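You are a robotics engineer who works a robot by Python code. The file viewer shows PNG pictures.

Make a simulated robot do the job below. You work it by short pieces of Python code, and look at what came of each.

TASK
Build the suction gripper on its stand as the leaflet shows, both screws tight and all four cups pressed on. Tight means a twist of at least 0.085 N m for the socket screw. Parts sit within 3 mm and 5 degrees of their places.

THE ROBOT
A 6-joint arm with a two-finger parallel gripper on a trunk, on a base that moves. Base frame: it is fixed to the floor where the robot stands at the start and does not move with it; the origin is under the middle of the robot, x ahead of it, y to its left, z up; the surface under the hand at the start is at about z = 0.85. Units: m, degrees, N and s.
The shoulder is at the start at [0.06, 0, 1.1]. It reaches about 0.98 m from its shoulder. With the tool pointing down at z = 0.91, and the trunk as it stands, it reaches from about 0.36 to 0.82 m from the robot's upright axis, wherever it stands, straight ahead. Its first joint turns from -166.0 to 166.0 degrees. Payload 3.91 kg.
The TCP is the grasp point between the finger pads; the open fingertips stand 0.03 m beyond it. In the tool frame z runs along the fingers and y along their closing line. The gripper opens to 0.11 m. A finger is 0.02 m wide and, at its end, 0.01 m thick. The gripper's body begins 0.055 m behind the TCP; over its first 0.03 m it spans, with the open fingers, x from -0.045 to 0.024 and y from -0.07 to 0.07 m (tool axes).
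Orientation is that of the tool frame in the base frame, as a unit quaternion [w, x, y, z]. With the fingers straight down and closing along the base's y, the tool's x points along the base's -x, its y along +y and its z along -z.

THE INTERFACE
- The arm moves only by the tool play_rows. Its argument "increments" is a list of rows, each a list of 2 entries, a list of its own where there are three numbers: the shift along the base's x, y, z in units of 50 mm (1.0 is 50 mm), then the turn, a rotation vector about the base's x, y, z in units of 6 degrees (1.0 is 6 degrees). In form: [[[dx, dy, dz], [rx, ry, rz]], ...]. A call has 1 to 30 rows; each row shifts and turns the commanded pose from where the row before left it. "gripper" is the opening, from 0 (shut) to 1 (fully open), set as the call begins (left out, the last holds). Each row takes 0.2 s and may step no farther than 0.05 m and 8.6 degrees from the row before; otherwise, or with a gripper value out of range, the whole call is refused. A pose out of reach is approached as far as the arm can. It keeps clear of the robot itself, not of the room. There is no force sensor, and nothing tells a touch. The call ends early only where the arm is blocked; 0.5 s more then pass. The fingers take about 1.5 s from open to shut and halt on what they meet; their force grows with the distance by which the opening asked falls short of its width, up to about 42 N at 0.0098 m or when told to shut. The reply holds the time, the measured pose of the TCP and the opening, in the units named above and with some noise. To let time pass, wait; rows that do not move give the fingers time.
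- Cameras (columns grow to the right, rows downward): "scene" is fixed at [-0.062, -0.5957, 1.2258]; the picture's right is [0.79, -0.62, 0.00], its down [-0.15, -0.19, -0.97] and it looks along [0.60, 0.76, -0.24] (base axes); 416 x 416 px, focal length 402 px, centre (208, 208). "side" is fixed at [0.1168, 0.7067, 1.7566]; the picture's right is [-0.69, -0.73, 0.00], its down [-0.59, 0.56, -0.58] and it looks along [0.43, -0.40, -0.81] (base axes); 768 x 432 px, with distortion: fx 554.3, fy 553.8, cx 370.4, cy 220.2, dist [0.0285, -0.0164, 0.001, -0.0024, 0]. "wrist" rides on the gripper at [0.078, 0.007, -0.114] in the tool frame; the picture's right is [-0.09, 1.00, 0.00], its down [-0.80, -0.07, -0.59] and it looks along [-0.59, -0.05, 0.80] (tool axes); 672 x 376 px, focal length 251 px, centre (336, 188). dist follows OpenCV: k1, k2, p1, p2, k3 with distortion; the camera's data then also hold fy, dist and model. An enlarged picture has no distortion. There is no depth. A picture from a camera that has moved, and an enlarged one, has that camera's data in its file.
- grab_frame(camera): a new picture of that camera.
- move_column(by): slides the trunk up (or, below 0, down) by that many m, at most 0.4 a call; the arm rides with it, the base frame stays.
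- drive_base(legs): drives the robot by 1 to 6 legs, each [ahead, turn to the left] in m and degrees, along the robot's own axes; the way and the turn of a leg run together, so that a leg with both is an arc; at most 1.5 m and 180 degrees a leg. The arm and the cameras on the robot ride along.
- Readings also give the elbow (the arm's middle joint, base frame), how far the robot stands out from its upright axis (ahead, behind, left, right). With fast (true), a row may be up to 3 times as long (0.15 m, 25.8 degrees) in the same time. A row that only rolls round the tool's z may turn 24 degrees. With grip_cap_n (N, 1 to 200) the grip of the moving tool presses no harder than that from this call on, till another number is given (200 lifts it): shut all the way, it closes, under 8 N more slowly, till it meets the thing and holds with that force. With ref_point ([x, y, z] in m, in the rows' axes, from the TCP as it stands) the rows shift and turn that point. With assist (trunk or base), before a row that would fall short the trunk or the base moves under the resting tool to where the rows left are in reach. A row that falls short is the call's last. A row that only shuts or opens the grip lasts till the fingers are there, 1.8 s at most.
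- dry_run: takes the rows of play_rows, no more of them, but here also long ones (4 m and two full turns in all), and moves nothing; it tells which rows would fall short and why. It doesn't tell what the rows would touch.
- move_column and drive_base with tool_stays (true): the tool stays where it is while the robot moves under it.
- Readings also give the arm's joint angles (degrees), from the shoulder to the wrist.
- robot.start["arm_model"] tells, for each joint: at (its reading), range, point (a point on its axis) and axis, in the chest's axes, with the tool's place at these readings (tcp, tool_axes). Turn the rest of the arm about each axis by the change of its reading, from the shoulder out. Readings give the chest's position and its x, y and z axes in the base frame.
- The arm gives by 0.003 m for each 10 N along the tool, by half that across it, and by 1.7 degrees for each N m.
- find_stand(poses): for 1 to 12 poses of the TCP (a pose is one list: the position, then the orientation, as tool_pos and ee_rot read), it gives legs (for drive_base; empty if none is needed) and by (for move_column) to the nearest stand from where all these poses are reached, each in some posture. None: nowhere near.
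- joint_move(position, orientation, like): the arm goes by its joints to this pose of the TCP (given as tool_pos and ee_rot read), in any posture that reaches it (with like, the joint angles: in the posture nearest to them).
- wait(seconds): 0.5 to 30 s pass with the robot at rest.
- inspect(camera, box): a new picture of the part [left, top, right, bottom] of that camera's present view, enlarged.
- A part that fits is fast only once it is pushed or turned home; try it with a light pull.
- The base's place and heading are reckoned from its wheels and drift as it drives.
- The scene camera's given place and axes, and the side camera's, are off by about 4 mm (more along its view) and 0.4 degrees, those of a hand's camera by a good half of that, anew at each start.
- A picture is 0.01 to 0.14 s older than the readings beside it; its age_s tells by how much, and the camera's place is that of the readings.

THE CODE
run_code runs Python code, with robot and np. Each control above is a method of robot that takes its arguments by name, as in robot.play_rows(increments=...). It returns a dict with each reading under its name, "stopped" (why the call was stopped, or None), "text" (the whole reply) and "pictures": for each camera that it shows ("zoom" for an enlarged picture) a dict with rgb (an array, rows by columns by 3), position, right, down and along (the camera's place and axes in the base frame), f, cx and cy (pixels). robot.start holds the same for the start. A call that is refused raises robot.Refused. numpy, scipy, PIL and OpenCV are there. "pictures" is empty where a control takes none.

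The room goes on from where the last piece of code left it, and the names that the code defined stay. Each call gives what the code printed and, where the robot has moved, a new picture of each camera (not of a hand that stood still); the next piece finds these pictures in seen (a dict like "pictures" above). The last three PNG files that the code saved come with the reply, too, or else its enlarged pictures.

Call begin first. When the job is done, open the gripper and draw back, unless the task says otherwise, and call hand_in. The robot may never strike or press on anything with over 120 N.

Request:
begin()

```text
The code runs in /workdir/runs/start0.
time_s: 0.0
tool_pos: [0.4101, -0.0399, 1.1918]
ee_rot: [0.0, 0.0, 1.0, 0.0]
finger_gap: 0.11
joint angles: [6.5, -5.8, 0.0, 118.0, 0.0, 67.9, -6.5]
elbow: [0.0564, -0.0014, 1.5031]
trunk travel left (down, up): [-0.525, 0.085]
robot x, y, heading: [0.0024, -0.0013, 0.1]
stands out: [0.457, 0.26, 0.263, 0.263]
chest position: [-0.0003, -0.0002, 1.1004]
chest axes: [[1.0, 0.0, 0.0], [0.0, 1.0, 0.0], [0.0, 0.0, 1.0]]
at 0 s; pictures: scene, wrist, side
```

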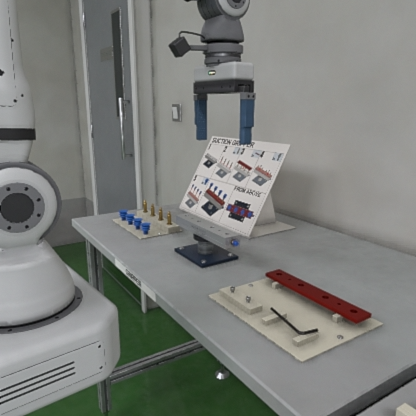

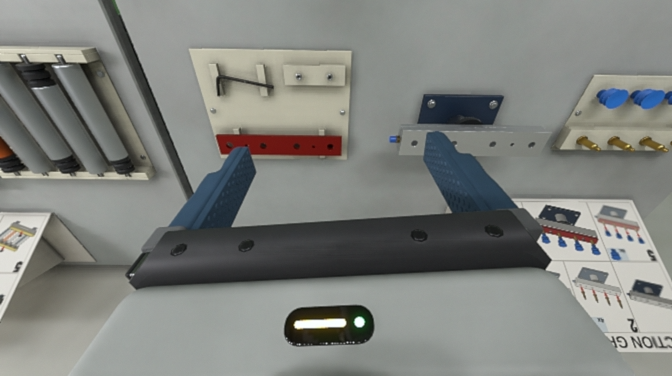

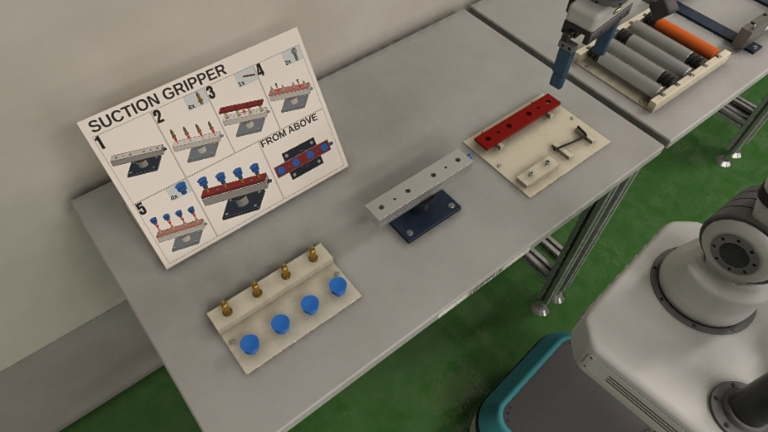

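```python
import numpy as np, cv2
from PIL import Image
print(robot.start.keys())
print(robot.start['arm_model'])
for k,v in robot.start['pictures'].items():
    print(k,{a:b for a,b in v.items() if a!='rgb'})
r=robot.inspect(camera='side',box=[70,20,360,280])
print(r['text'])
print({a:b for a,b in r['pictures']['zoom'].items() if a!='rgb'}, r['pictures']['zoom']['rgb'].shape)
```

```text
dict_keys(['stopped', 'text', 'time_s', 'tool_pos', 'ee_rot', 'finger_gap', 'joint angles', 'elbow', 'trunk travel left (down, up)', 'robot x, y, heading', 'stands out', 'chest position', 'chest axes', 'pictures', 'arm_model'])
{'at': [6.49, -5.84, 0.0, 117.96, -0.01, 67.87, -6.49], 'range': [[-164.0, 164.0], [-84.0, 118.0], [0.0, 0.0], [2.0, 147.0], [-164.0, 164.0], [-115.0, 115.0], [-172.0, 172.0]], 'point': [[0.06, 0.0, -0.1598], [0.06, 0.0, 0.0002], [0.0478, 0.0014, 0.1195], [0.0569, 0.0003, 0.4019], [0.18, -0.0137, 0.3923], [0.4116, -0.04, 0.2976], [0.4116, -0.04, 0.2276]], 'axis': [[0.0, 0.0, -1.0], [0.113, 0.9936, 0.0], [0.0, 0.0, 0.0], [0.113, 0.9936, 0.0], [0.9204, -0.1047, -0.3766], [0.113, 0.9936, -0.0001], [0.0, -0.0001, -1.0]], 'slides': [False, False, False, False, False, False, False], 'tcp': [0.4116, -0.04, 0.0926], 'tool_axes': [[-1.0, -0.0001, 0.0], [-0.0001, 1.0, -0.0001], [0.0, -0.0001, -1.0]]}
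scene {'position': array([-0.062 , -0.5957,  1.2258]), 'right': array([ 0.7855, -0.6189,  0.    ]), 'down': array([-0.1512, -0.1919, -0.9697]), 'along': array([ 0.6001,  0.7617, -0.2444]), 'f': 401.6, 'cx': 208.0, 'cy': 208.0, 'age_s': 0.043}
wrist {'position': array([ 0.3341, -0.0327,  1.3063]), 'right': array([8.690e-02, 9.962e-01, 1.000e-04]), 'down': array([ 0.8009, -0.0699,  0.5947]), 'along': array([ 0.5925, -0.0517, -0.804 ]), 'f': 251.2, 'cx': 336.0, 'cy': 188.0, 'age_s': 0.051}
side {'position': array([0.1168, 0.7067, 1.7566]), 'right': array([-0.686 , -0.7276,  0.    ]), 'down': array([-0.5903,  0.5566, -0.5846]), 'along': array([ 0.4253, -0.401 , -0.8113]), 'f': 554.3, 'cx': 370.4, 'cy': 220.2, 'fy': 553.8, 'dist': array([ 0.0285, -0.0164,  0.001 , -0.0024,  0.    ]), 'model': 'radial', 'age_s': 0.041}
1.68 times; it has an f, cx and cy of its own
{'position': array([0.1168, 0.7067, 1.7566]), 'right': array([-0.686 , -0.7276,  0.    ]), 'down': array([-0.5903,  0.5566, -0.5846]), 'along': array([ 0.4253, -0.401 , -0.8113]), 'f': 928.6, 'cx': 641.4, 'cy': 334.9, 'age_s': 0.041} (435, 768, 3)
at 0 s; pictures: 002_zoom.png
```

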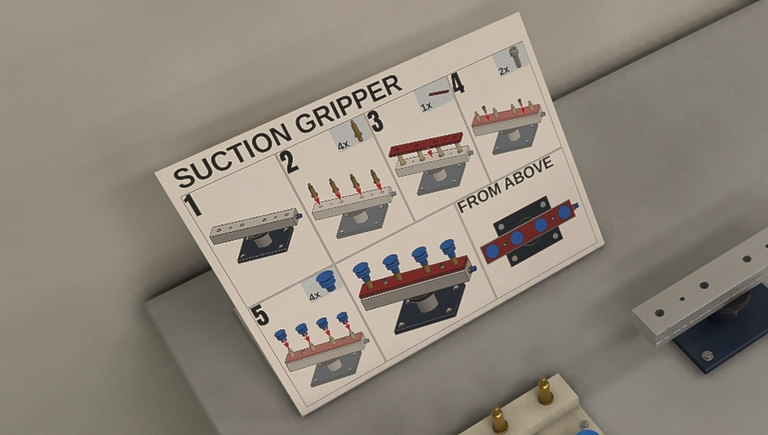

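```python
def zoom(cam,box,name=None):
    r=robot.inspect(camera=cam,box=box)
    p=r['pictures']['zoom']
    if name: Image.fromarray(p['rgb']).save(name)
    return p
p=zoom('side',[150,80,250,170],'a.png')
p=zoom('side',[220,40,320,140],'b.png')
p=zoom('side',[130,170,230,260],'c.png')
```

```text
at 0 s; pictures: a.png, b.png, c.png
```

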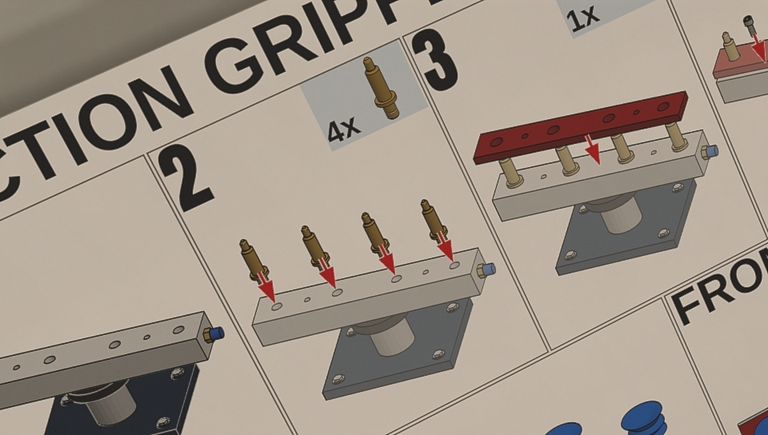

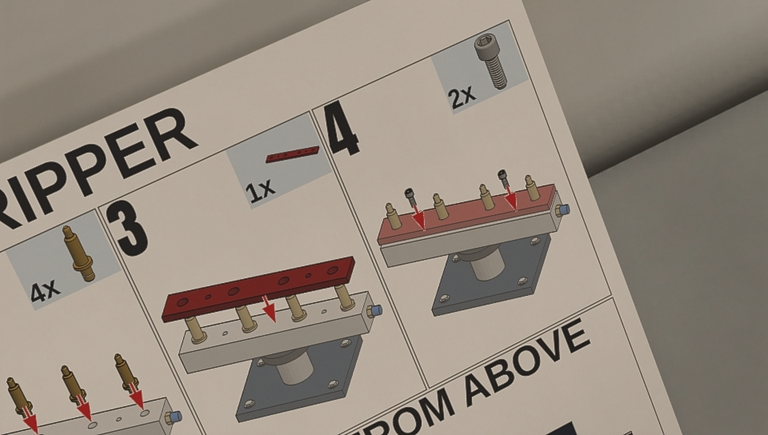

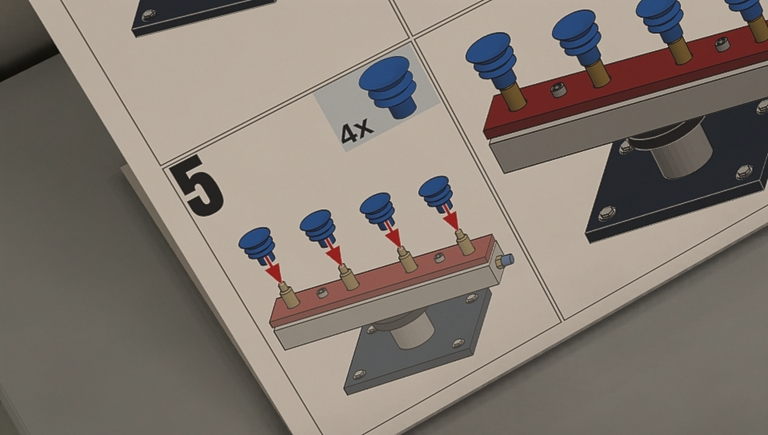

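```python
p=zoom('side',[190,120,345,225],'a.png')
p=zoom('side',[360,140,490,245],'b.png')
p=zoom('side',[460,90,620,200],'c.png')
```

```text
at 0 s; pictures: a.png, b.png, c.png
```

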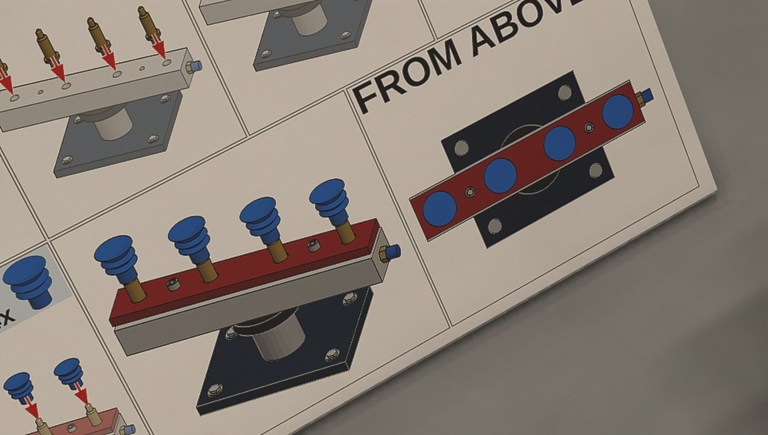

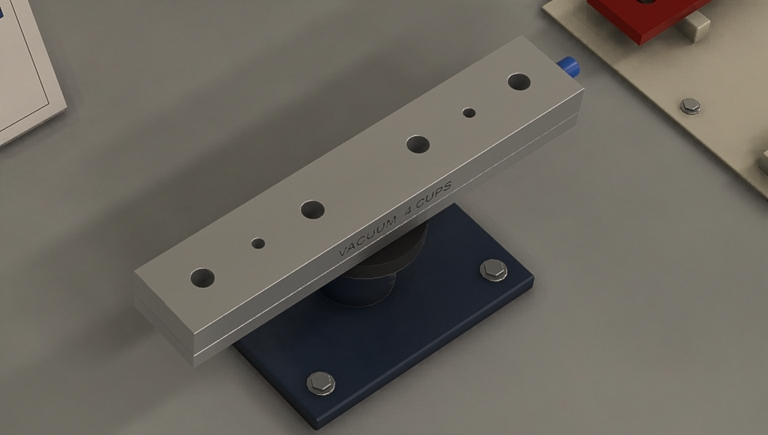

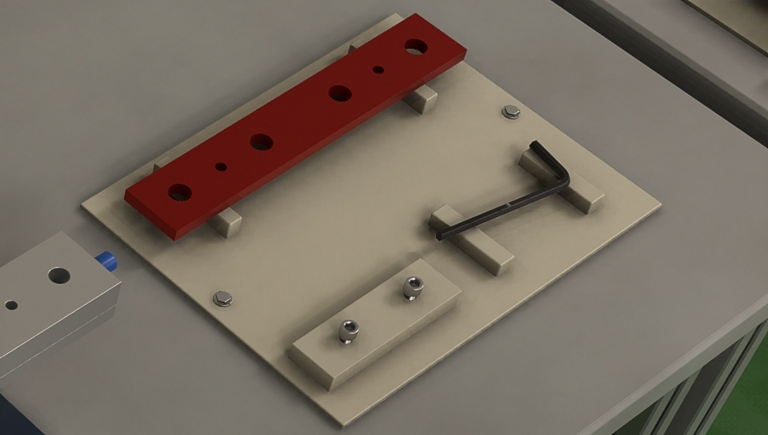

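```python
p=zoom('side',[200,235,370,380],'a.png')
p=zoom('scene',[105,190,255,275],'b.png')
p=zoom('scene',[205,255,390,365],'c.png')
```

```text
at 0 s; pictures: a.png, b.png, c.png
```

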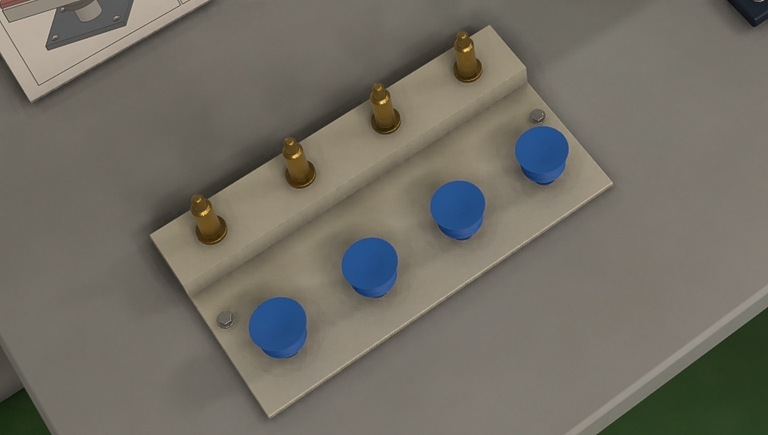

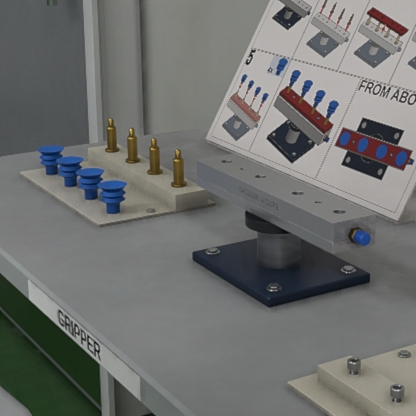

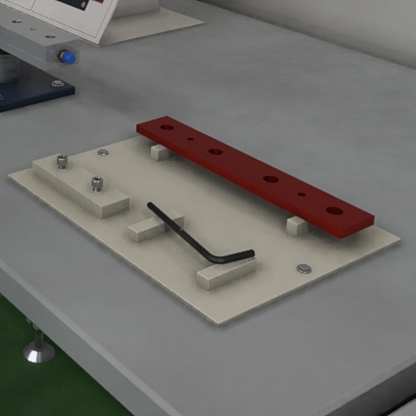

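```python
from scipy.spatial.transform import Rotation as Rot
import time, pickle
def ray(p,u,v):
    if 'dist' in p and p.get('dist') is not None:
        K=np.array([[p['f'],0,p['cx']],[0,p.get('fy',p['f']),p['cy']],[0,0,1]])
        xy=cv2.undistortPoints(np.array([[[u,v]]],float),K,np.array(p['dist']))[0,0]
    else: xy=((u-p['cx'])/p['f'],(v-p['cy'])/p['f'])
    d=np.array(p['along'])+xy[0]*np.array(p['right'])+xy[1]*np.array(p['down'])
    return np.array(p['position']),d/np.linalg.norm(d)
def proj(p,X):
    d=np.atleast_2d(X)-p['position']
    z=d@p['along']
    return np.stack([p['cx']+p['f']*(d@p['right'])/z,p['cy']+p['f']*(d@p['down'])/z],-1).squeeze()
def onz(p,u,v,z):
    o,d=ray(p,u,v); return o+d*(z-o[2])/d[2]
def tri(rays):
    A=np.zeros((3,3));b=np.zeros(3)
    for o,d in rays:
        M=np.eye(3)-np.outer(d,d);A+=M;b+=M@o
    X=np.linalg.solve(A,b)
    return X,[round(1000*np.linalg.norm(np.cross(X-o,d)),2) for o,d in rays]
np.set_printoptions(precision=4,suppress=True,linewidth=150)
sM=zoom('side',[360,140,490,245]); sR=zoom('side',[460,90,620,200]); sL=zoom('side',[200,235,370,380])
cL=zoom('scene',[105,190,255,275]); cR=zoom('scene',[205,255,390,365])
for a,b in [((202,278),(227,161)),((313,210),(257,175)),((418,144),(297,193)),((519,82),(339,211))]:
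    print('hole',tri([ray(sM,*a),ray(cL,*b)]))
for a,b in [((198,198),(110,120)),((291,141),(131,129)),((378,87),(153,139)),((462,35),(177,151))]:
    print('stemtop',tri([ray(sL,*a),ray(cL,*b)]))
for a,b in [((278,321),(51,149)),((370,262),(69,160)),((458,205),(90,172)),((542,150),(112,185))]:
    print('cuptop',tri([ray(sL,*a),ray(cL,*b)]))
for a,b in [((180,192),(166,127)),((261,142),(215,151)),((340,93),(270,179)),((416,47),(335,211))]:
    print('plate',tri([ray(sR,*a),ray(cR,*b)]))
for a,b in [((349,326),(62,158)),((415,284),(97,180)),((438,237),(149,204)),((567,182),(215,260)),((533,144),(254,253))]:
    print('screws/key',tri([ray(sR,*a),ray(cR,*b)]))
print('tray corner',tri([ray(sR,661,204),ray(cR,219,324)]))
```

```text
hole (array([0.5499, 0.2702, 0.9397]), [np.float64(3.22), np.float64(3.22)])
hole (array([0.5413, 0.2082, 0.9415]), [np.float64(4.15), np.float64(4.15)])
hole (array([0.5367, 0.1433, 0.9399]), [np.float64(3.68), np.float64(3.68)])
hole (array([0.5305, 0.0798, 0.9401]), [np.float64(3.17), np.float64(3.17)])
stemtop (array([0.6002, 0.5891, 0.9162]), [np.float64(4.7), np.float64(4.7)])
stemtop (array([0.5943, 0.5293, 0.9168]), [np.float64(4.21), np.float64(4.21)])
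stemtop (array([0.5886, 0.4706, 0.917 ]), [np.float64(4.13), np.float64(4.13)])
stemtop (array([0.5831, 0.4113, 0.916 ]), [np.float64(4.35), np.float64(4.35)])
cuptop (array([0.5224, 0.5964, 0.8898]), [np.float64(4.34), np.float64(4.34)])
cuptop (array([0.5156, 0.5375, 0.8898]), [np.float64(4.33), np.float64(4.33)])
cuptop (array([0.51  , 0.4781, 0.8893]), [np.float64(3.77), np.float64(3.77)])
cuptop (array([0.5041, 0.4187, 0.889 ]), [np.float64(3.69), np.float64(3.69)])
plate (array([ 0.5564, -0.0611,  0.8797]), [np.float64(3.59), np.float64(3.59)])
plate (array([ 0.5505, -0.1245,  0.8796]), [np.float64(3.28), np.float64(3.28)])
plate (array([ 0.544 , -0.1882,  0.8795]), [np.float64(3.57), np.float64(3.57)])
plate (array([ 0.538 , -0.2525,  0.8789]), [np.float64(2.97), np.float64(2.97)])
screws/key (array([ 0.4331, -0.0507,  0.8797]), [np.float64(3.62), np.float64(3.62)])
screws/key (array([ 0.4275, -0.1005,  0.8797]), [np.float64(3.15), np.float64(3.15)])
screws/key (array([ 0.4426, -0.1455,  0.8714]), [np.float64(2.98), np.float64(2.98)])
screws/key (array([ 0.4182, -0.2324,  0.8714]), [np.float64(2.73), np.float64(2.73)])
screws/key (array([ 0.4484, -0.2437,  0.8713]), [np.float64(2.81), np.float64(2.81)])
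tray corner (array([ 0.3767, -0.2706,  0.8579]), [np.float64(2.84), np.float64(2.84)])
at 0 s; pictures: 014_zoom.png, 015_zoom.png, 016_zoom.png
```

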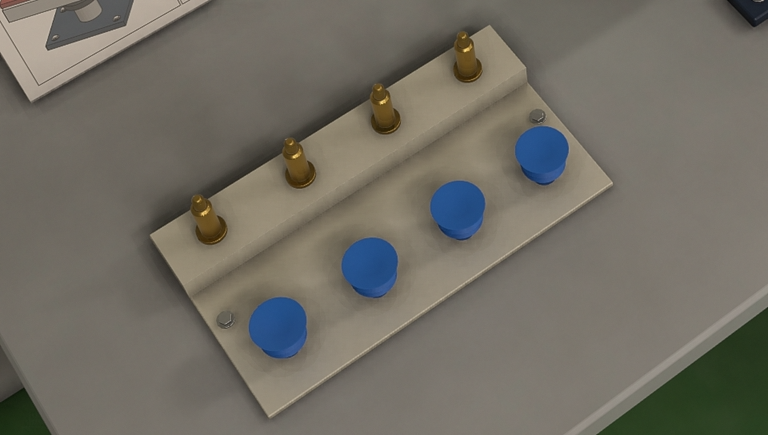

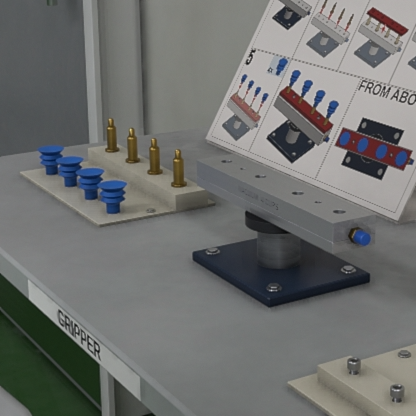

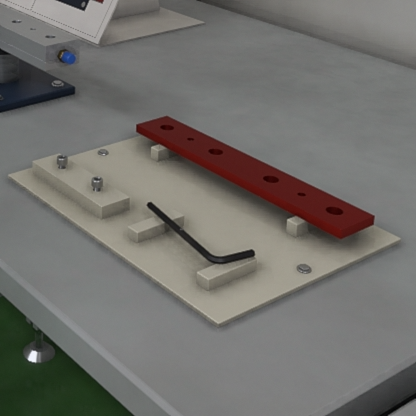

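```python
def Rdown(yaw=0,pitch=0):
    # yaw about base z ; pitch>0 leans the fingers forward (tool z towards +x)
    return Rot.from_euler('z',yaw,degrees=True)*Rot.from_euler('y',-pitch,degrees=True)*Rot.from_quat([0,1,0,0])
def q_of(R):
    q=R.as_quat(); return [float(q[3]),float(q[0]),float(q[1]),float(q[2])]
def R_of(q): return Rot.from_quat([q[1],q[2],q[3],q[0]])
Q=q_of(Rdown(-5.6))
poses=[[0.60,0.59,0.93]+Q,[0.60,0.59,1.05]+Q,[0.52,0.6,0.9]+Q,[0.54,0.17,1.0]+Q,[0.42,-0.24,0.9]+Q,[0.55,-0.15,0.9]+Q,[0.43,-0.05,0.9]+Q]
r=robot.find_stand(poses=poses);print(r['text'])
S=robot.start['pictures']['side']
for uv in [(275,428),(470,295),(662,148),(72,200),(168,432)]:
    print(uv,onz(S,*uv,0.855))
```

```text
legs: [[0.0, 71.6], [0.2372, 0.0], [0.0, -71.6]]
by: 0.0
(275, 428) [0.3991 0.646  0.855 ]
(470, 295) [0.3421 0.2442 0.855 ]
(662, 148) [ 0.2912 -0.3419  0.855 ]
(72, 200) [1.0438 0.6683 0.855 ]
(168, 432) [0.5093 0.7701 0.855 ]
at 0 s; pictures: scene, wrist, side
```

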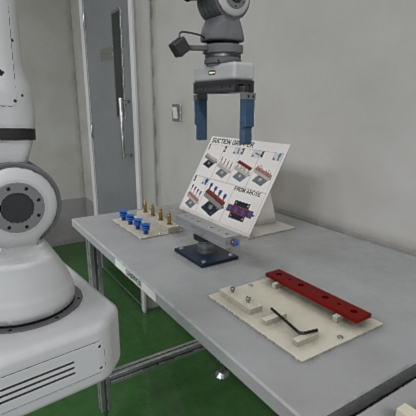

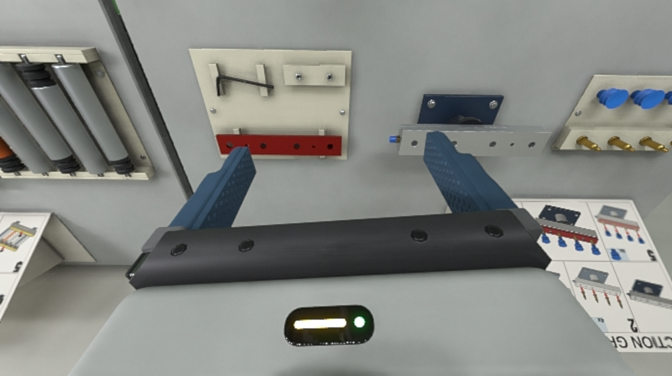

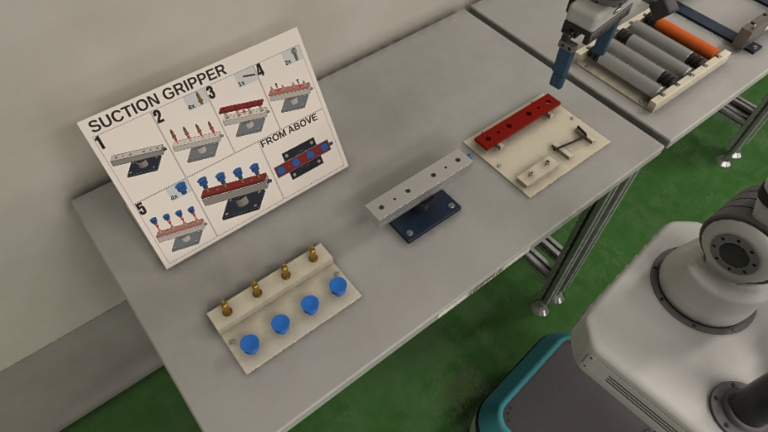

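```python
C=robot.start['pictures']['scene']
for z in (0.7,0.8,0.85,0.9):
    print(z,onz(S,668,222,z),onz(S,573,345,z),onz(C,112,308,z), onz(C,68,262,z))
print(onz(S,545,337,0.28),onz(S,478,412,0.28))
print('leg',onz(S,541,310,0.0),onz(C,220,375,0))
```

```text
0.7 [ 0.19   -0.3185  0.7   ] [0.1646 0.0997 0.7   ] [0.3435 0.337  0.7   ] [0.3672 0.7394 0.7   ]
0.8 [ 0.1831 -0.2214  0.8   ] [0.1601 0.1571 0.8   ] [0.2664 0.1596 0.8   ] [0.2856 0.4855 0.8   ]
0.85 [ 0.1796 -0.1729  0.85  ] [0.1578 0.1859 0.85  ] [0.2278 0.0709 0.85  ] [0.2448 0.3585 0.85  ]
0.9 [ 0.1762 -0.1244  0.9   ] [0.1555 0.2146 0.9   ] [ 0.1892 -0.0178  0.9   ] [0.204  0.2316 0.9   ]
[ 0.2519 -0.1039  0.28  ] [0.2463 0.1964 0.28  ]
leg [ 0.3475 -0.3302  0.    ] [0.9992 0.66   0.    ]
at 0 s; pictures: none, as the robot has not moved
```

```python
r=robot.drive_base(legs=[[-0.04,0],[0,75],[0.176,0],[0,-80.6]])
print(r['text'])
```

```text
time_s: 9.3
tool_pos: [0.4127, 0.1071, 1.1924]
ee_rot: [0.0, 0.048, 0.999, -0.002]
finger_gap: 0.11
joint angles: [6.5, -5.9, 0.0, 118.0, -0.1, 67.9, -6.4]
elbow: [0.0619, 0.1777, 1.5041]
trunk travel left (down, up): [-0.525, 0.085]
robot x, y, heading: [0.0076, 0.1851, -5.3]
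stands out: [0.457, 0.26, 0.263, 0.263]
chest position: [0.0066, 0.1853, 1.1001]
chest axes: [[0.9956, -0.0938, -0.0005], [0.0938, 0.9956, -0.0004], [0.0005, 0.0003, 1.0]]
at 9 s; pictures: scene, wrist, side
```

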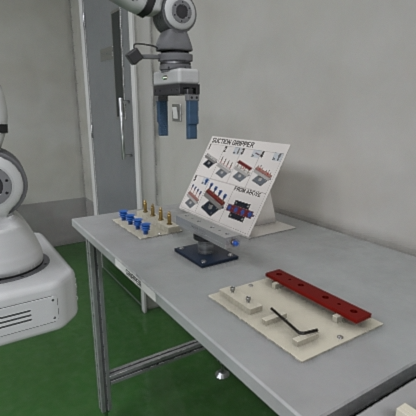

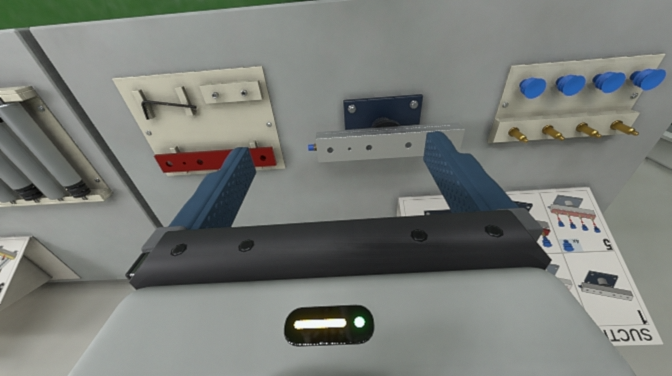

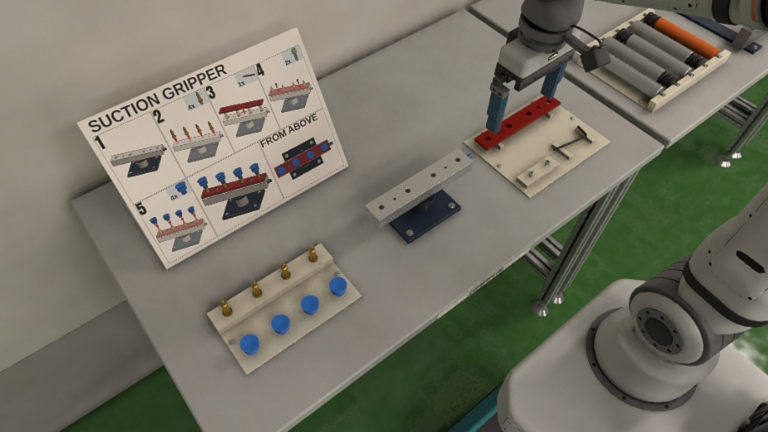

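```python
t0=time.time()
L=[]
for i in range(6):
    r=robot.wait(seconds=0.5)
    L.append(r)
    print(r['time_s'],r['tool_pos'],r['ee_rot'],r['finger_gap'],r['joint angles'],r['chest position'],r['robot x, y, heading'])
print(time.time()-t0)
for i in range(5):
    r=robot.grab_frame(camera='wrist');p=r['pictures']['wrist'];print(p['position'],p['right'],p['down'],p['along'], list(r.keys()))
print(time.time()-t0)
r=robot.play_rows(increments=[[[0,0,0],[0,0,0]]]);print(r['text'],r['pictures'].keys())
print(time.time()-t0)
```

```text
9.8 [0.4135, 0.1055, 1.1913] [0.0, 0.048, 0.999, -0.002] 0.11 [6.5, -5.8, 0.0, 118.0, -0.1, 67.9, -6.4] [0.0061, 0.1849, 1.1] [0.0077, 0.1851, -5.3]
10.3 [0.4135, 0.1056, 1.1913] [0.0, 0.048, 0.999, -0.002] 0.11 [6.5, -5.8, 0.0, 118.0, -0.1, 67.9, -6.4] [0.0061, 0.185, 1.1] [0.0076, 0.1851, -5.3]
10.8 [0.4134, 0.1056, 1.1913] [0.0, 0.048, 0.999, -0.002] 0.11 [6.5, -5.8, 0.0, 118.0, -0.1, 67.9, -6.4] [0.0061, 0.1849, 1.1] [0.0076, 0.1851, -5.3]
11.3 [0.4134, 0.1056, 1.1913] [0.0, 0.048, 0.999, -0.002] 0.11 [6.5, -5.8, 0.0, 118.0, -0.1, 67.9, -6.4] [0.0061, 0.1849, 1.1] [0.0076, 0.1851, -5.3]
11.8 [0.4135, 0.1056, 1.1913] [0.0, 0.048, 0.999, -0.002] 0.11 [6.5, -5.8, 0.0, 118.0, -0.1, 67.9, -6.4] [0.0061, 0.1849, 1.1] [0.0076, 0.1851, -5.3]
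12.3 [0.4135, 0.1056, 1.1913] [0.0, 0.048, 0.999, -0.002] 0.11 [6.5, -5.8, 0.0, 118.0, -0.1, 67.9, -6.4] [0.0061, 0.1849, 1.1] [0.0076, 0.1851, -5.3]
2.459435224533081
[0.3358 0.1217 1.3071] [ 0.1807  0.9835 -0.001 ] [ 0.7905 -0.1447  0.5951] [ 0.5851 -0.1084 -0.8037] ['stopped', 'text', 'taken', 'pictures']
[0.3358 0.1217 1.3071] [ 0.1807  0.9835 -0.001 ] [ 0.7905 -0.1447  0.5951] [ 0.5851 -0.1084 -0.8037] ['stopped', 'text', 'taken', 'pictures']
[0.3358 0.1217 1.3071] [ 0.1807  0.9835 -0.001 ] [ 0.7905 -0.1447  0.5951] [ 0.5851 -0.1084 -0.8037] ['stopped', 'text', 'taken', 'pictures']
[0.3358 0.1217 1.3071] [ 0.1807  0.9835 -0.001 ] [ 0.7905 -0.1447  0.5951] [ 0.5851 -0.1084 -0.8037] ['stopped', 'text', 'taken', 'pictures']
[0.3358 0.1217 1.3071] [ 0.1807  0.9835 -0.001 ] [ 0.7905 -0.1447  0.5951] [ 0.5851 -0.1084 -0.8037] ['stopped', 'text', 'taken', 'pictures']
7.49334192276001
time_s: 12.6
tool_pos: [0.4134, 0.1056, 1.1913]
ee_rot: [0.0, 0.048, 0.999, -0.002]
finger_gap: 0.11
joint angles: [6.5, -5.8, 0.0, 118.0, -0.1, 67.9, -6.4]
elbow: [0.0619, 0.1777, 1.5041]
joints allow a turn about the tool's z of: [170.0, -160.0]
trunk travel left (down, up): [-0.525, 0.085]
robot x, y, heading: [0.0076, 0.1851, -5.3]
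stands out: [0.457, 0.26, 0.263, 0.263]
chest position: [0.0061, 0.1849, 1.1]
chest axes: [[0.9956, -0.094, 0.0], [0.094, 0.9956, 0.0], [0.0, 0.0, 1.0]] dict_keys([])
7.810945749282837
at 13 s; pictures: scene, wrist, side
```

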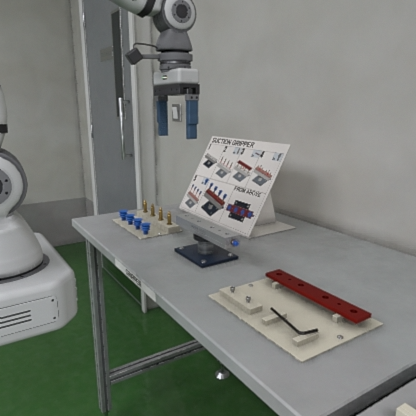

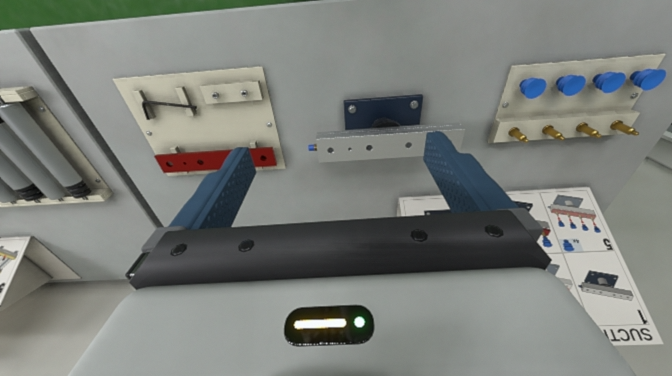

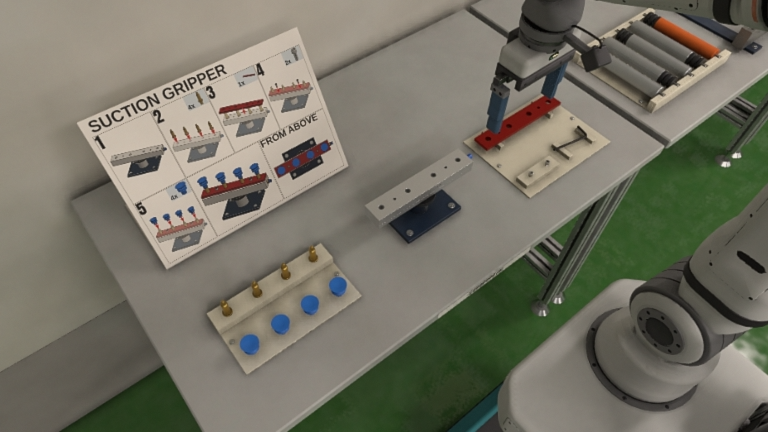

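```python
class St: pass
st=St()
def upd(r):
    st.r=r; st.p=np.array(r['tool_pos']); st.R=R_of(r['ee_rot']); st.gap=r['finger_gap']
    return r
upd(r); st.cp=st.p.copy(); st.cR=st.R
def rows_to(p0,R0,p1,R1,step=0.03,astep=6.0,nmin=1):
    d=np.array(p1)-p0; rv=(R1*R0.inv()).as_rotvec(degrees=True)
    n=int(max(nmin,np.ceil(np.linalg.norm(d)/step-1e-9),np.ceil(np.linalg.norm(rv)/astep-1e-9)))
    return [[list(map(float,d/n/0.05)),list(map(float,rv/n/6))] for _ in range(n)]
def play(rows,**kw):
    for i in range(0,len(rows),30):
        r=upd(robot.play_rows(increments=rows[i:i+30],**kw))
        if r['stopped']:
            print('STOPPED',r['stopped']); print(r['text']); st.stopped=True
            return r
    st.stopped=False
    return r
def mv(p=None,R=None,step=0.03,astep=6.0,**kw):
    p=st.cp if p is None else np.array(p,float); R=st.cR if R is None else R
    r=play(rows_to(st.cp,st.cR,p,R,step,astep),**kw)
    st.cp=p.copy(); st.cR=R
    return r
def err():
    return (st.p-st.cp)*1000,(st.R*st.cR.inv()).as_rotvec(degrees=True)
def show(tag=''):
    e,a=err(); print(tag,'p',st.p,'err mm',e.round(2),'deg',a.round(2),'gap',st.gap,'t',st.r['time_s'])
YAW=-5.6
mv([0.53,0.175,1.10],Rdown(YAW));show()
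upd(robot.wait(seconds=1));show()
mv([0.53,0.175,1.03]);show()
upd(robot.wait(seconds=1));show()
print(st.r['text'])
```

```text
p [0.5304 0.1751 1.1007] err mm [0.4 0.1 0.7] deg [ 0.11 -0.01  0.21] gap 0.11 t 14.3
 p [0.5303 0.175  1.101 ] err mm [0.3 0.  1. ] deg [ 0.22 -0.13  0.21] gap 0.11 t 15.3
 p [0.529  0.1768 1.0313] err mm [-1.   1.8  1.3] deg [ 0.23 -0.01  0.21] gap 0.11 t 16.3
 p [0.5291 0.1768 1.0318] err mm [-0.9  1.8  1.8] deg [ 0.22 -0.13  0.21] gap 0.11 t 17.3
time_s: 17.3
tool_pos: [0.5291, 0.1768, 1.0318]
ee_rot: [0.001, 0.047, 0.999, 0.002]
finger_gap: 0.11
joint angles: [-5.1, 19.4, 0.0, 114.2, 0.2, 46.3, 4.9]
elbow: [0.2343, 0.18, 1.4641]
trunk travel left (down, up): [-0.525, 0.085]
robot x, y, heading: [0.0076, 0.1851, -5.3]
stands out: [0.57, 0.26, 0.263, 0.263]
chest position: [0.0069, 0.1835, 1.1003]
chest axes: [[0.9956, -0.094, -0.0001], [0.094, 0.9956, 0.0], [0.0001, 0.0, 1.0]]
at 17 s; pictures: scene, wrist, side
```

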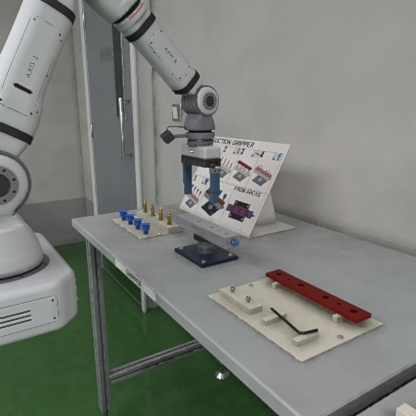

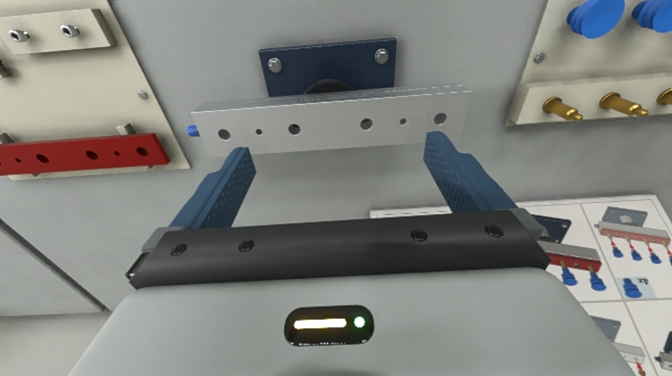

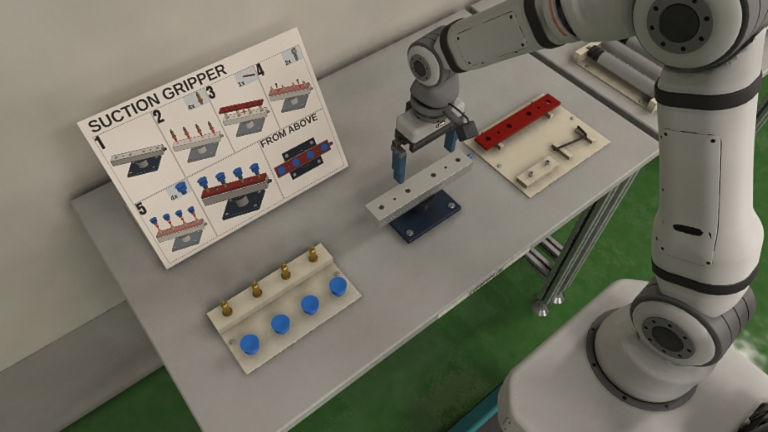

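```python
def cam_now():
    return robot.grab_frame(camera='wrist')['pictures']['wrist']
def zoom_at(base,X,k=6,cam='wrist'):
    u,v=proj(base,X); H,W=base['rgb'].shape[:2]
    w,h=W/k,H/k
    l=min(max(u-w/2,0),W-w); t=min(max(v-h/2,0),H-h)
    return zoom(cam,[int(round(l)),int(round(t)),int(round(l+w)),int(round(t+h))])
def save(p,name): Image.fromarray(p['rgb'] if isinstance(p,dict) else p).save(name)
for d in [(0.0005,0,0),(0.0005,0,0),(0,-0.0005,0),(0,-0.0005,0),(0,-0.0005,0),(0,0,-0.0005),(0,0,-0.0005),(0,0,0),(0,0,0)]:
    mv(st.cp+np.array(d)); show(str(d)); print('    chest',st.r['chest position'],st.r['joint angles'])
b=cam_now()
p=zoom('wrist',[200,100,312,163],'a.png');print({a:c for a,c in p.items() if a!='rgb'},p['rgb'].shape)
p=zoom('wrist',[350,90,462,153],'b.png')
```

```text
(0.0005, 0, 0) p [0.5291 0.1768 1.0317] err mm [-1.4  1.8  1.7] deg [ 0.22 -0.13  0.21] gap 0.11 t 17.5
    chest [0.0069, 0.1835, 1.1003] [-5.1, 19.4, 0.0, 114.2, 0.2, 46.3, 4.9]
(0.0005, 0, 0) p [0.5306 0.1761 1.0306] err mm [-0.4  1.1  0.6] deg [ 0.22 -0.13  0.21] gap 0.11 t 17.9
    chest [0.0069, 0.1835, 1.1003] [-5.0, 19.6, 0.0, 114.0, 0.2, 46.3, 4.8]
(0, -0.0005, 0) p [0.5304 0.1761 1.0306] err mm [-0.6  1.6  0.6] deg [ 0.22 -0.13  0.21] gap 0.11 t 18.2
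    chest [0.0068, 0.1836, 1.1003] [-5.0, 19.6, 0.0, 114.0, 0.2, 46.3, 4.8]
(0, -0.0005, 0) p [0.5305 0.1742 1.0318] err mm [-0.5  0.2  1.8] deg [ 0.22 -0.13  0.21] gap 0.11 t 18.6
    chest [0.0069, 0.1835, 1.1003] [-4.9, 19.6, 0.0, 114.1, 0.2, 46.3, 4.7]
(0, -0.0005, 0) p [0.5293 0.1748 1.0324] err mm [-1.7  1.3  2.4] deg [ 0.22 -0.13  0.21] gap 0.11 t 19.1
    chest [0.0068, 0.1835, 1.1003] [-4.8, 19.4, 0.0, 114.1, 0.2, 46.3, 4.6]
(0, 0, -0.0005) p [0.5293 0.1748 1.0322] err mm [-1.7  1.3  2.7] deg [ 0.22 -0.13  0.21] gap 0.11 t 19.5
    chest [0.0068, 0.1835, 1.1003] [-4.8, 19.4, 0.0, 114.1, 0.2, 46.3, 4.6]
(0, 0, -0.0005) p [0.5311 0.1742 1.0309] err mm [0.1 0.7 1.9] deg [ 0.23 -0.01  0.21] gap 0.11 t 19.9
    chest [0.0069, 0.1835, 1.1003] [-4.8, 19.6, 0.0, 114.2, 0.2, 46.2, 4.6]
(0, 0, 0) p [0.531  0.1742 1.031 ] err mm [0.  0.7 2. ] deg [ 0.22 -0.13  0.21] gap 0.11 t 20.2
    chest [0.0068, 0.1835, 1.1003] [-4.8, 19.6, 0.0, 114.2, 0.2, 46.2, 4.6]
(0, 0, 0) p [0.5311 0.1742 1.0311] err mm [0.1 0.7 2.1] deg [ 0.22 -0.13  0.21] gap 0.11 t 20.5
    chest [0.0069, 0.1835, 1.1003] [-4.8, 19.6, 0.0, 114.2, 0.2, 46.2, 4.6]
{'position': array([0.4534, 0.1886, 1.1444]), 'right': array([0.1811, 0.9834, 0.0024]), 'down': array([ 0.7903, -0.1469,  0.5948]), 'along': array([ 0.5854, -0.1058, -0.8038]), 'f': 1499.4, 'cx': 813.5, 'cy': 525.2, 'age_s': 0.037} (376, 672, 3)
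at 21 s; pictures: scene, wrist, side, a.png, b.png
```

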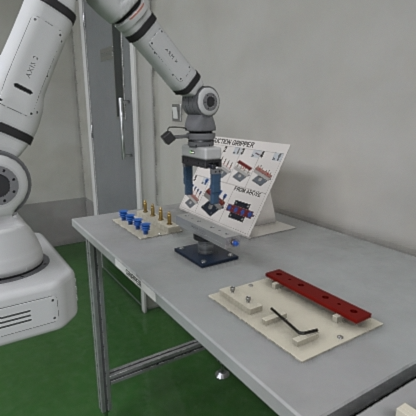

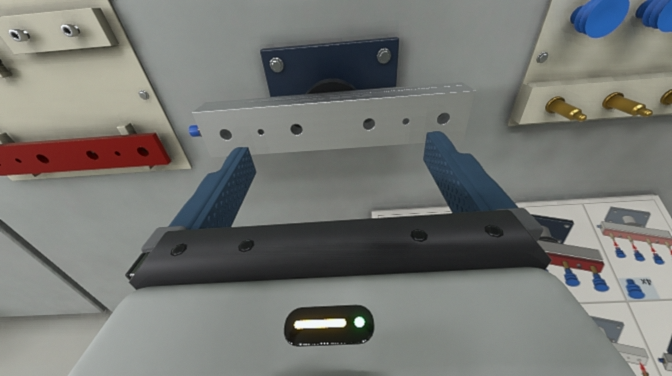

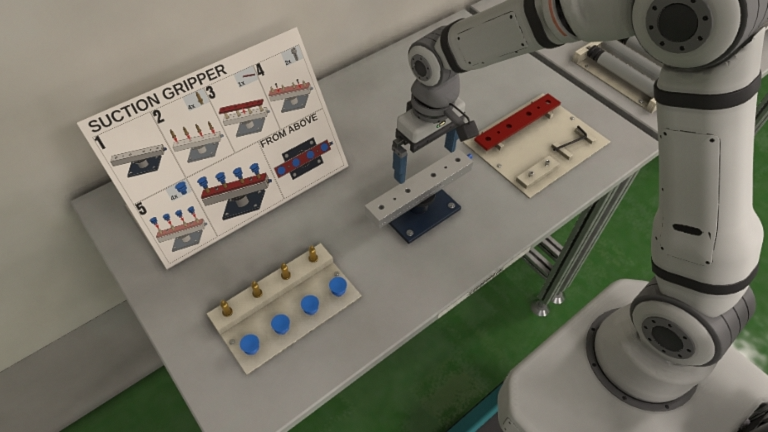

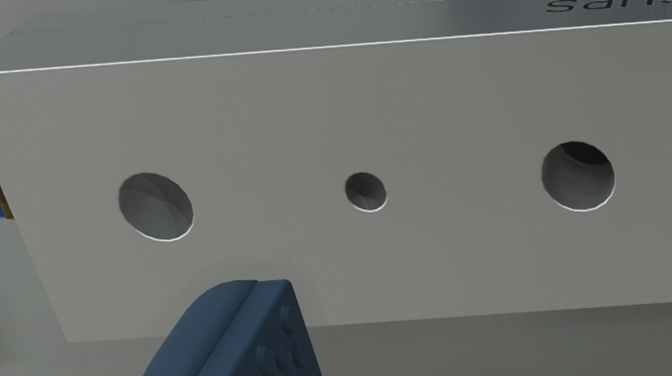

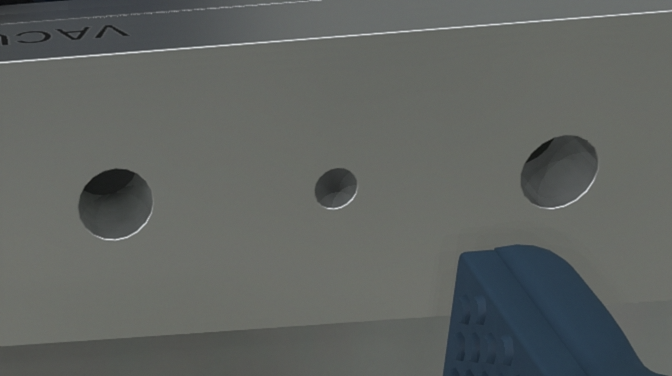

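```python
def series(d,n):
    for i in range(n):
        mv(st.cp+np.array(d)/1000)
        e,a=err(); print(d,((st.p-p00)*1000).round(1),'err',e.round(1),st.r['joint angles'],st.r['elbow'],st.r['time_s'])
p00=st.p.copy()
series((0,0.25,0),10); series((0,-0.25,0),10); series((0.25,0,0),10); series((-0.25,0,0),10); series((0,0,-0.25),10); series((0,0,0.25),10)
```

```text
(0, 0.25, 0) [0. 0. 0.] err [0.1 0.5 2.1] [-4.8, 19.6, 0.0, 114.2, 0.2, 46.2, 4.6] [0.2372, 0.1768, 1.4638] 20.8
(0, 0.25, 0) [ 0.   0.  -0.1] err [0.1 0.2 2. ] [-4.8, 19.6, 0.0, 114.2, 0.2, 46.1, 4.6] [0.2372, 0.1768, 1.4638] 21.2
(0, 0.25, 0) [ 0.1  0.1 -0.2] err [0.2 0.1 1.9] [-4.8, 19.6, 0.0, 114.2, 0.2, 46.1, 4.7] [0.2372, 0.1768, 1.4638] 21.5
(0, 0.25, 0) [ 0.1  0.1 -0.3] err [ 0.2 -0.2  1.8] [-4.8, 19.6, 0.0, 114.2, 0.2, 46.1, 4.7] [0.2372, 0.1768, 1.4638] 21.8
(0, 0.25, 0) [-2.2  1.2 -2.1] err [-2.1  0.7 -0. ] [-4.9, 19.7, 0.0, 114.3, 0.2, 45.9, 4.7] [0.2377, 0.1784, 1.4629] 22.5
(0, 0.25, 0) [-1.4  2.9 -1.8] err [-1.3  2.1  0.3] [-4.9, 19.6, 0.0, 114.3, 0.2, 46.0, 4.8] [0.2377, 0.1784, 1.4629] 23.2
(0, 0.25, 0) [-1.4  2.7 -1.7] err [-1.3  1.7  0.4] [-5.0, 19.7, 0.0, 114.2, 0.2, 46.1, 4.9] [0.2372, 0.1762, 1.4628] 23.8
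(0, 0.25, 0) [-0.5  1.8 -1.1] err [-0.4  0.5  1. ] [-5.0, 19.6, 0.0, 114.1, 0.2, 46.2, 4.9] [0.236, 0.1786, 1.4633] 24.2
(0, 0.25, 0) [-0.5  1.9 -1.1] err [-0.4  0.4  1. ] [-5.0, 19.6, 0.0, 114.1, 0.2, 46.2, 4.9] [0.236, 0.1786, 1.4633] 24.5
(0, 0.25, 0) [-1.6  2.9 -1.4] err [-1.5  1.1  0.7] [-5.1, 19.6, 0.0, 114.2, 0.2, 46.1, 4.9] [0.236, 0.1786, 1.4633] 24.9
(0, -0.25, 0) [-1.3  2.1 -1.4] err [-1.2  0.6  0.7] [-5.0, 19.6, 0.0, 114.2, 0.3, 46.1, 4.8] [0.2361, 0.1773, 1.4629] 25.6
(0, -0.25, 0) [-1.3  2.2 -1.4] err [-1.2  0.9  0.7] [-5.0, 19.6, 0.0, 114.2, 0.2, 46.1, 4.9] [0.2371, 0.1777, 1.4662] 25.8
(0, -0.25, 0) [-1.4  2.2 -1.4] err [-1.3  1.2  0.7] [-5.0, 19.6, 0.0, 114.2, 0.2, 46.1, 4.9] [0.2371, 0.1777, 1.4662] 26.1
(0, -0.25, 0) [-1.4  2.2 -1.4] err [-1.3  1.4  0.7] [-5.0, 19.6, 0.0, 114.2, 0.2, 46.1, 4.9] [0.2371, 0.1777, 1.4662] 26.4
(0, -0.25, 0) [-0.7 -0.1 -1.9] err [-0.6 -0.6  0.2] [-4.8, 19.7, 0.0, 114.2, 0.3, 46.1, 4.7] [0.238, 0.1745, 1.4631] 26.8
(0, -0.25, 0) [-0.7  0.  -1.9] err [-0.6 -0.3  0.2] [-4.8, 19.7, 0.0, 114.2, 0.3, 46.1, 4.7] [0.238, 0.1745, 1.4631] 27.1
(0, -0.25, 0) [-0.8  0.4 -0.2] err [-0.7  0.4  1.9] [-4.7, 19.5, 0.0, 114.2, 0.2, 46.2, 4.6] [0.2345, 0.1786, 1.4639] 27.6
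(0, -0.25, 0) [-0.8  0.4 -0.3] err [-0.7  0.6  1.8] [-4.7, 19.5, 0.0, 114.2, 0.3, 46.2, 4.6] [0.2345, 0.1786, 1.4639] 27.9
(0, -0.25, 0) [-0.7  0.4 -0.3] err [-0.6  0.9  1.8] [-4.7, 19.5, 0.0, 114.2, 0.2, 46.2, 4.6] [0.2345, 0.1786, 1.4639] 28.2
(0, -0.25, 0) [-1.5  0.  -2.1] err [-1.4  0.7 -0. ] [-4.7, 19.7, 0.0, 114.2, 0.2, 46.0, 4.6] [0.2385, 0.1779, 1.4599] 28.8
(0.25, 0, 0) [-1.  -1.1  0.3] err [-1.1 -0.4  2.4] [-4.7, 19.6, 0.0, 114.1, 0.2, 46.2, 4.6] [0.2361, 0.1794, 1.4621] 29.4
(0.25, 0, 0) [-0.9 -1.1  0.3] err [-1.3 -0.4  2.4] [-4.7, 19.6, 0.0, 114.1, 0.2, 46.2, 4.6] [0.2361, 0.1794, 1.4621] 29.7
(0.25, 0, 0) [-1.  -1.1  0.2] err [-1.6 -0.4  2.3] [-4.7, 19.6, 0.0, 114.1, 0.2, 46.2, 4.6] [0.2361, 0.1794, 1.4621] 30.0
(0.25, 0, 0) [-0.6 -0.2 -0.9] err [-1.5  0.5  1.2] [-4.7, 19.7, 0.0, 114.0, 0.2, 46.2, 4.5] [0.2349, 0.177, 1.4632] 30.6
(0.25, 0, 0) [ 0.4 -0.4 -1.2] err [-0.7  0.3  0.9] [-4.7, 19.8, 0.0, 113.9, 0.2, 46.2, 4.6] [0.2387, 0.1792, 1.4645] 31.2
(0.25, 0, 0) [ 0.3 -0.4 -1.2] err [-1.1  0.3  0.9] [-4.8, 19.8, 0.0, 113.9, 0.2, 46.2, 4.6] [0.2387, 0.1792, 1.4645] 31.5
(0.25, 0, 0) [ 0.3 -0.4 -1.3] err [-1.3  0.3  0.8] [-4.8, 19.8, 0.0, 113.9, 0.2, 46.2, 4.6] [0.2387, 0.1792, 1.4645] 31.8
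(0.25, 0, 0) [ 0.3 -0.4 -1.3] err [-1.6  0.3  0.8] [-4.8, 19.8, 0.0, 113.9, 0.2, 46.2, 4.6] [0.2387, 0.1792, 1.4645] 32.1
(0.25, 0, 0) [2.6 0.3 0. ] err [0.5 1.  2.1] [-4.8, 19.9, 0.0, 113.5, 0.2, 46.4, 4.6] [0.2387, 0.1792, 1.4645] 32.8
(0.25, 0, 0) [ 2.1  0.2 -0.4] err [-0.3  0.9  1.7] [-4.8, 19.9, 0.0, 113.6, 0.2, 46.3, 4.6] [0.2387, 0.1792, 1.4645] 33.1
(-0.25, 0, 0) [ 2.6 -1.3 -1.1] err [ 0.5 -0.6  1. ] [-4.8, 19.9, 0.0, 113.6, 0.2, 46.3, 4.6] [0.2387, 0.1792, 1.4645] 33.4
(-0.25, 0, 0) [ 1.2 -0.2 -1.9] err [-0.7  0.5  0.2] [-4.7, 19.9, 0.0, 113.8, 0.2, 46.2, 4.6] [0.2387, 0.1792, 1.4645] 34.1
(-0.25, 0, 0) [ 1.3 -0.1 -1.9] err [-0.3  0.6  0.2] [-4.8, 19.9, 0.0, 113.8, 0.2, 46.2, 4.6] [0.2387, 0.1792, 1.4645] 34.3
(-0.25, 0, 0) [ 1.3 -0.1 -1.9] err [-0.1  0.6  0.2] [-4.8, 19.9, 0.0, 113.8, 0.2, 46.2, 4.6] [0.2387, 0.1792, 1.4645] 34.6
(-0.25, 0, 0) [ 0.2 -0.7 -0.2] err [-0.9  0.   1.9] [-4.7, 19.8, 0.0, 113.8, 0.3, 46.3, 4.5] [0.2381, 0.1757, 1.461] 35.1
(-0.25, 0, 0) [-0.1 -0.3  0. ] err [-1.   0.4  2.1] [-4.7, 19.7, 0.0, 114.0, 0.2, 46.2, 4.6] [0.2381, 0.1757, 1.461] 35.5
(-0.25, 0, 0) [ 0.  -0.2 -0.1] err [-0.6  0.5  2. ] [-4.7, 19.7, 0.0, 114.0, 0.2, 46.2, 4.6] [0.2381, 0.1757, 1.461] 35.9
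(-0.25, 0, 0) [ 0.1 -0.2 -0.2] err [-0.3  0.5  1.9] [-4.7, 19.7, 0.0, 114.0, 0.2, 46.2, 4.6] [0.2381, 0.1757, 1.461] 36.2
(-0.25, 0, 0) [-1.9 -0.4 -1. ] err [-2.   0.3  1.1] [-4.7, 19.6, 0.0, 114.2, 0.2, 46.1, 4.6] [0.2374, 0.179, 1.4625] 36.7
(-0.25, 0, 0) [-1.3 -0.2 -1.6] err [-1.2  0.5  0.5] [-4.7, 19.6, 0.0, 114.1, 0.2, 46.2, 4.6] [0.2374, 0.179, 1.4625] 37.4
(0, 0, -0.25) [-1.2 -0.2 -2. ] err [-1.1  0.5  0.3] [-4.7, 19.6, 0.0, 114.1, 0.2, 46.2, 4.6] [0.2374, 0.179, 1.4625] 37.8
(0, 0, -0.25) [-1.  -0.2 -0.2] err [-0.9  0.5  2.4] [-4.7, 19.7, 0.0, 114.1, 0.2, 46.2, 4.6] [0.2362, 0.1751, 1.4641] 38.1
(0, 0, -0.25) [-0.5 -0.9 -2.2] err [-0.4 -0.2  0.7] [-4.7, 19.8, 0.0, 114.1, 0.2, 46.0, 4.6] [0.2375, 0.177, 1.465] 38.5
(0, 0, -0.25) [-0.6 -0.9 -2.2] err [-0.5 -0.2  0.9] [-4.7, 19.8, 0.0, 114.1, 0.2, 46.0, 4.6] [0.2375, 0.177, 1.465] 38.8
(0, 0, -0.25) [-0.6 -0.9 -2.2] err [-0.5 -0.2  1.2] [-4.7, 19.8, 0.0, 114.1, 0.2, 46.0, 4.6] [0.2409, 0.1796, 1.4643] 39.1
(0, 0, -0.25) [-0.6 -0.9 -2.1] err [-0.5 -0.2  1.5] [-4.7, 19.8, 0.0, 114.1, 0.2, 46.0, 4.6] [0.2409, 0.1796, 1.4643] 39.4
(0, 0, -0.25) [-0.6 -0.8 -2.1] err [-0.5 -0.1  1.8] [-4.7, 19.8, 0.0, 114.1, 0.2, 46.0, 4.6] [0.2409, 0.1796, 1.4643] 39.7
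(0, 0, -0.25) [-0.6 -0.9 -2.2] err [-0.5 -0.2  1.9] [-4.7, 19.8, 0.0, 114.1, 0.2, 46.0, 4.6] [0.2409, 0.1796, 1.4643] 40.0
(0, 0, -0.25) [ 0.9 -0.3 -4. ] err [1.  0.4 0.4] [-4.7, 19.9, 0.0, 114.2, 0.2, 45.8, 4.6] [0.2346, 0.1777, 1.4624] 40.4
(0, 0, -0.25) [ 0.8 -0.3 -4. ] err [0.9 0.4 0.6] [-4.7, 19.9, 0.0, 114.2, 0.2, 45.8, 4.6] [0.2346, 0.1777, 1.4624] 40.7
(0, 0, 0.25) [ 0.8 -0.3 -4. ] err [0.9 0.4 0.4] [-4.7, 19.9, 0.0, 114.2, 0.2, 45.8, 4.6] [0.2346, 0.1777, 1.4624] 41.0
(0, 0, 0.25) [ 0.5 -1.  -3.4] err [ 0.6 -0.3  0.7] [-4.7, 19.9, 0.0, 114.1, 0.2, 45.9, 4.6] [0.2346, 0.1777, 1.4624] 41.4
(0, 0, 0.25) [ 0.5 -1.  -3.4] err [ 0.6 -0.3  0.5] [-4.7, 19.9, 0.0, 114.1, 0.2, 45.9, 4.6] [0.2346, 0.1777, 1.4624] 41.7
(0, 0, 0.25) [ 0.5 -1.  -3.4] err [ 0.6 -0.3  0.2] [-4.7, 19.9, 0.0, 114.1, 0.2, 45.9, 4.6] [0.2346, 0.1777, 1.4624] 42.0
(0, 0, 0.25) [ 0.5 -1.  -3.4] err [ 0.6 -0.3 -0. ] [-4.7, 19.9, 0.0, 114.1, 0.2, 45.9, 4.6] [0.2346, 0.1777, 1.4624] 42.3
(0, 0, 0.25) [-0.6 -0.8 -1.5] err [-0.5 -0.1  1.6] [-4.7, 19.7, 0.0, 114.2, 0.2, 46.0, 4.6] [0.2379, 0.1748, 1.462] 42.9
(0, 0, 0.25) [-1.7  0.4 -2.6] err [-1.6  1.1  0.3] [-4.8, 19.7, 0.0, 114.3, 0.2, 46.0, 4.7] [0.2379, 0.1748, 1.462] 43.4
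(0, 0, 0.25) [-1.7 -0.7 -1.1] err [-1.6  0.   1.5] [-4.7, 19.5, 0.0, 114.3, 0.3, 46.0, 4.6] [0.2357, 0.1775, 1.4643] 44.0
(0, 0, 0.25) [-1.5  1.3 -1.3] err [-1.4  2.   1. ] [-4.8, 19.6, 0.0, 114.2, 0.2, 46.1, 4.7] [0.2357, 0.1775, 1.4643] 44.7
(0, 0, 0.25) [-0.4 -0.9 -0.9] err [-0.3 -0.2  1.2] [-4.7, 19.7, 0.0, 114.1, 0.3, 46.1, 4.6] [0.2346, 0.1764, 1.4646] 45.4
at 45 s; pictures: scene, wrist, side
```

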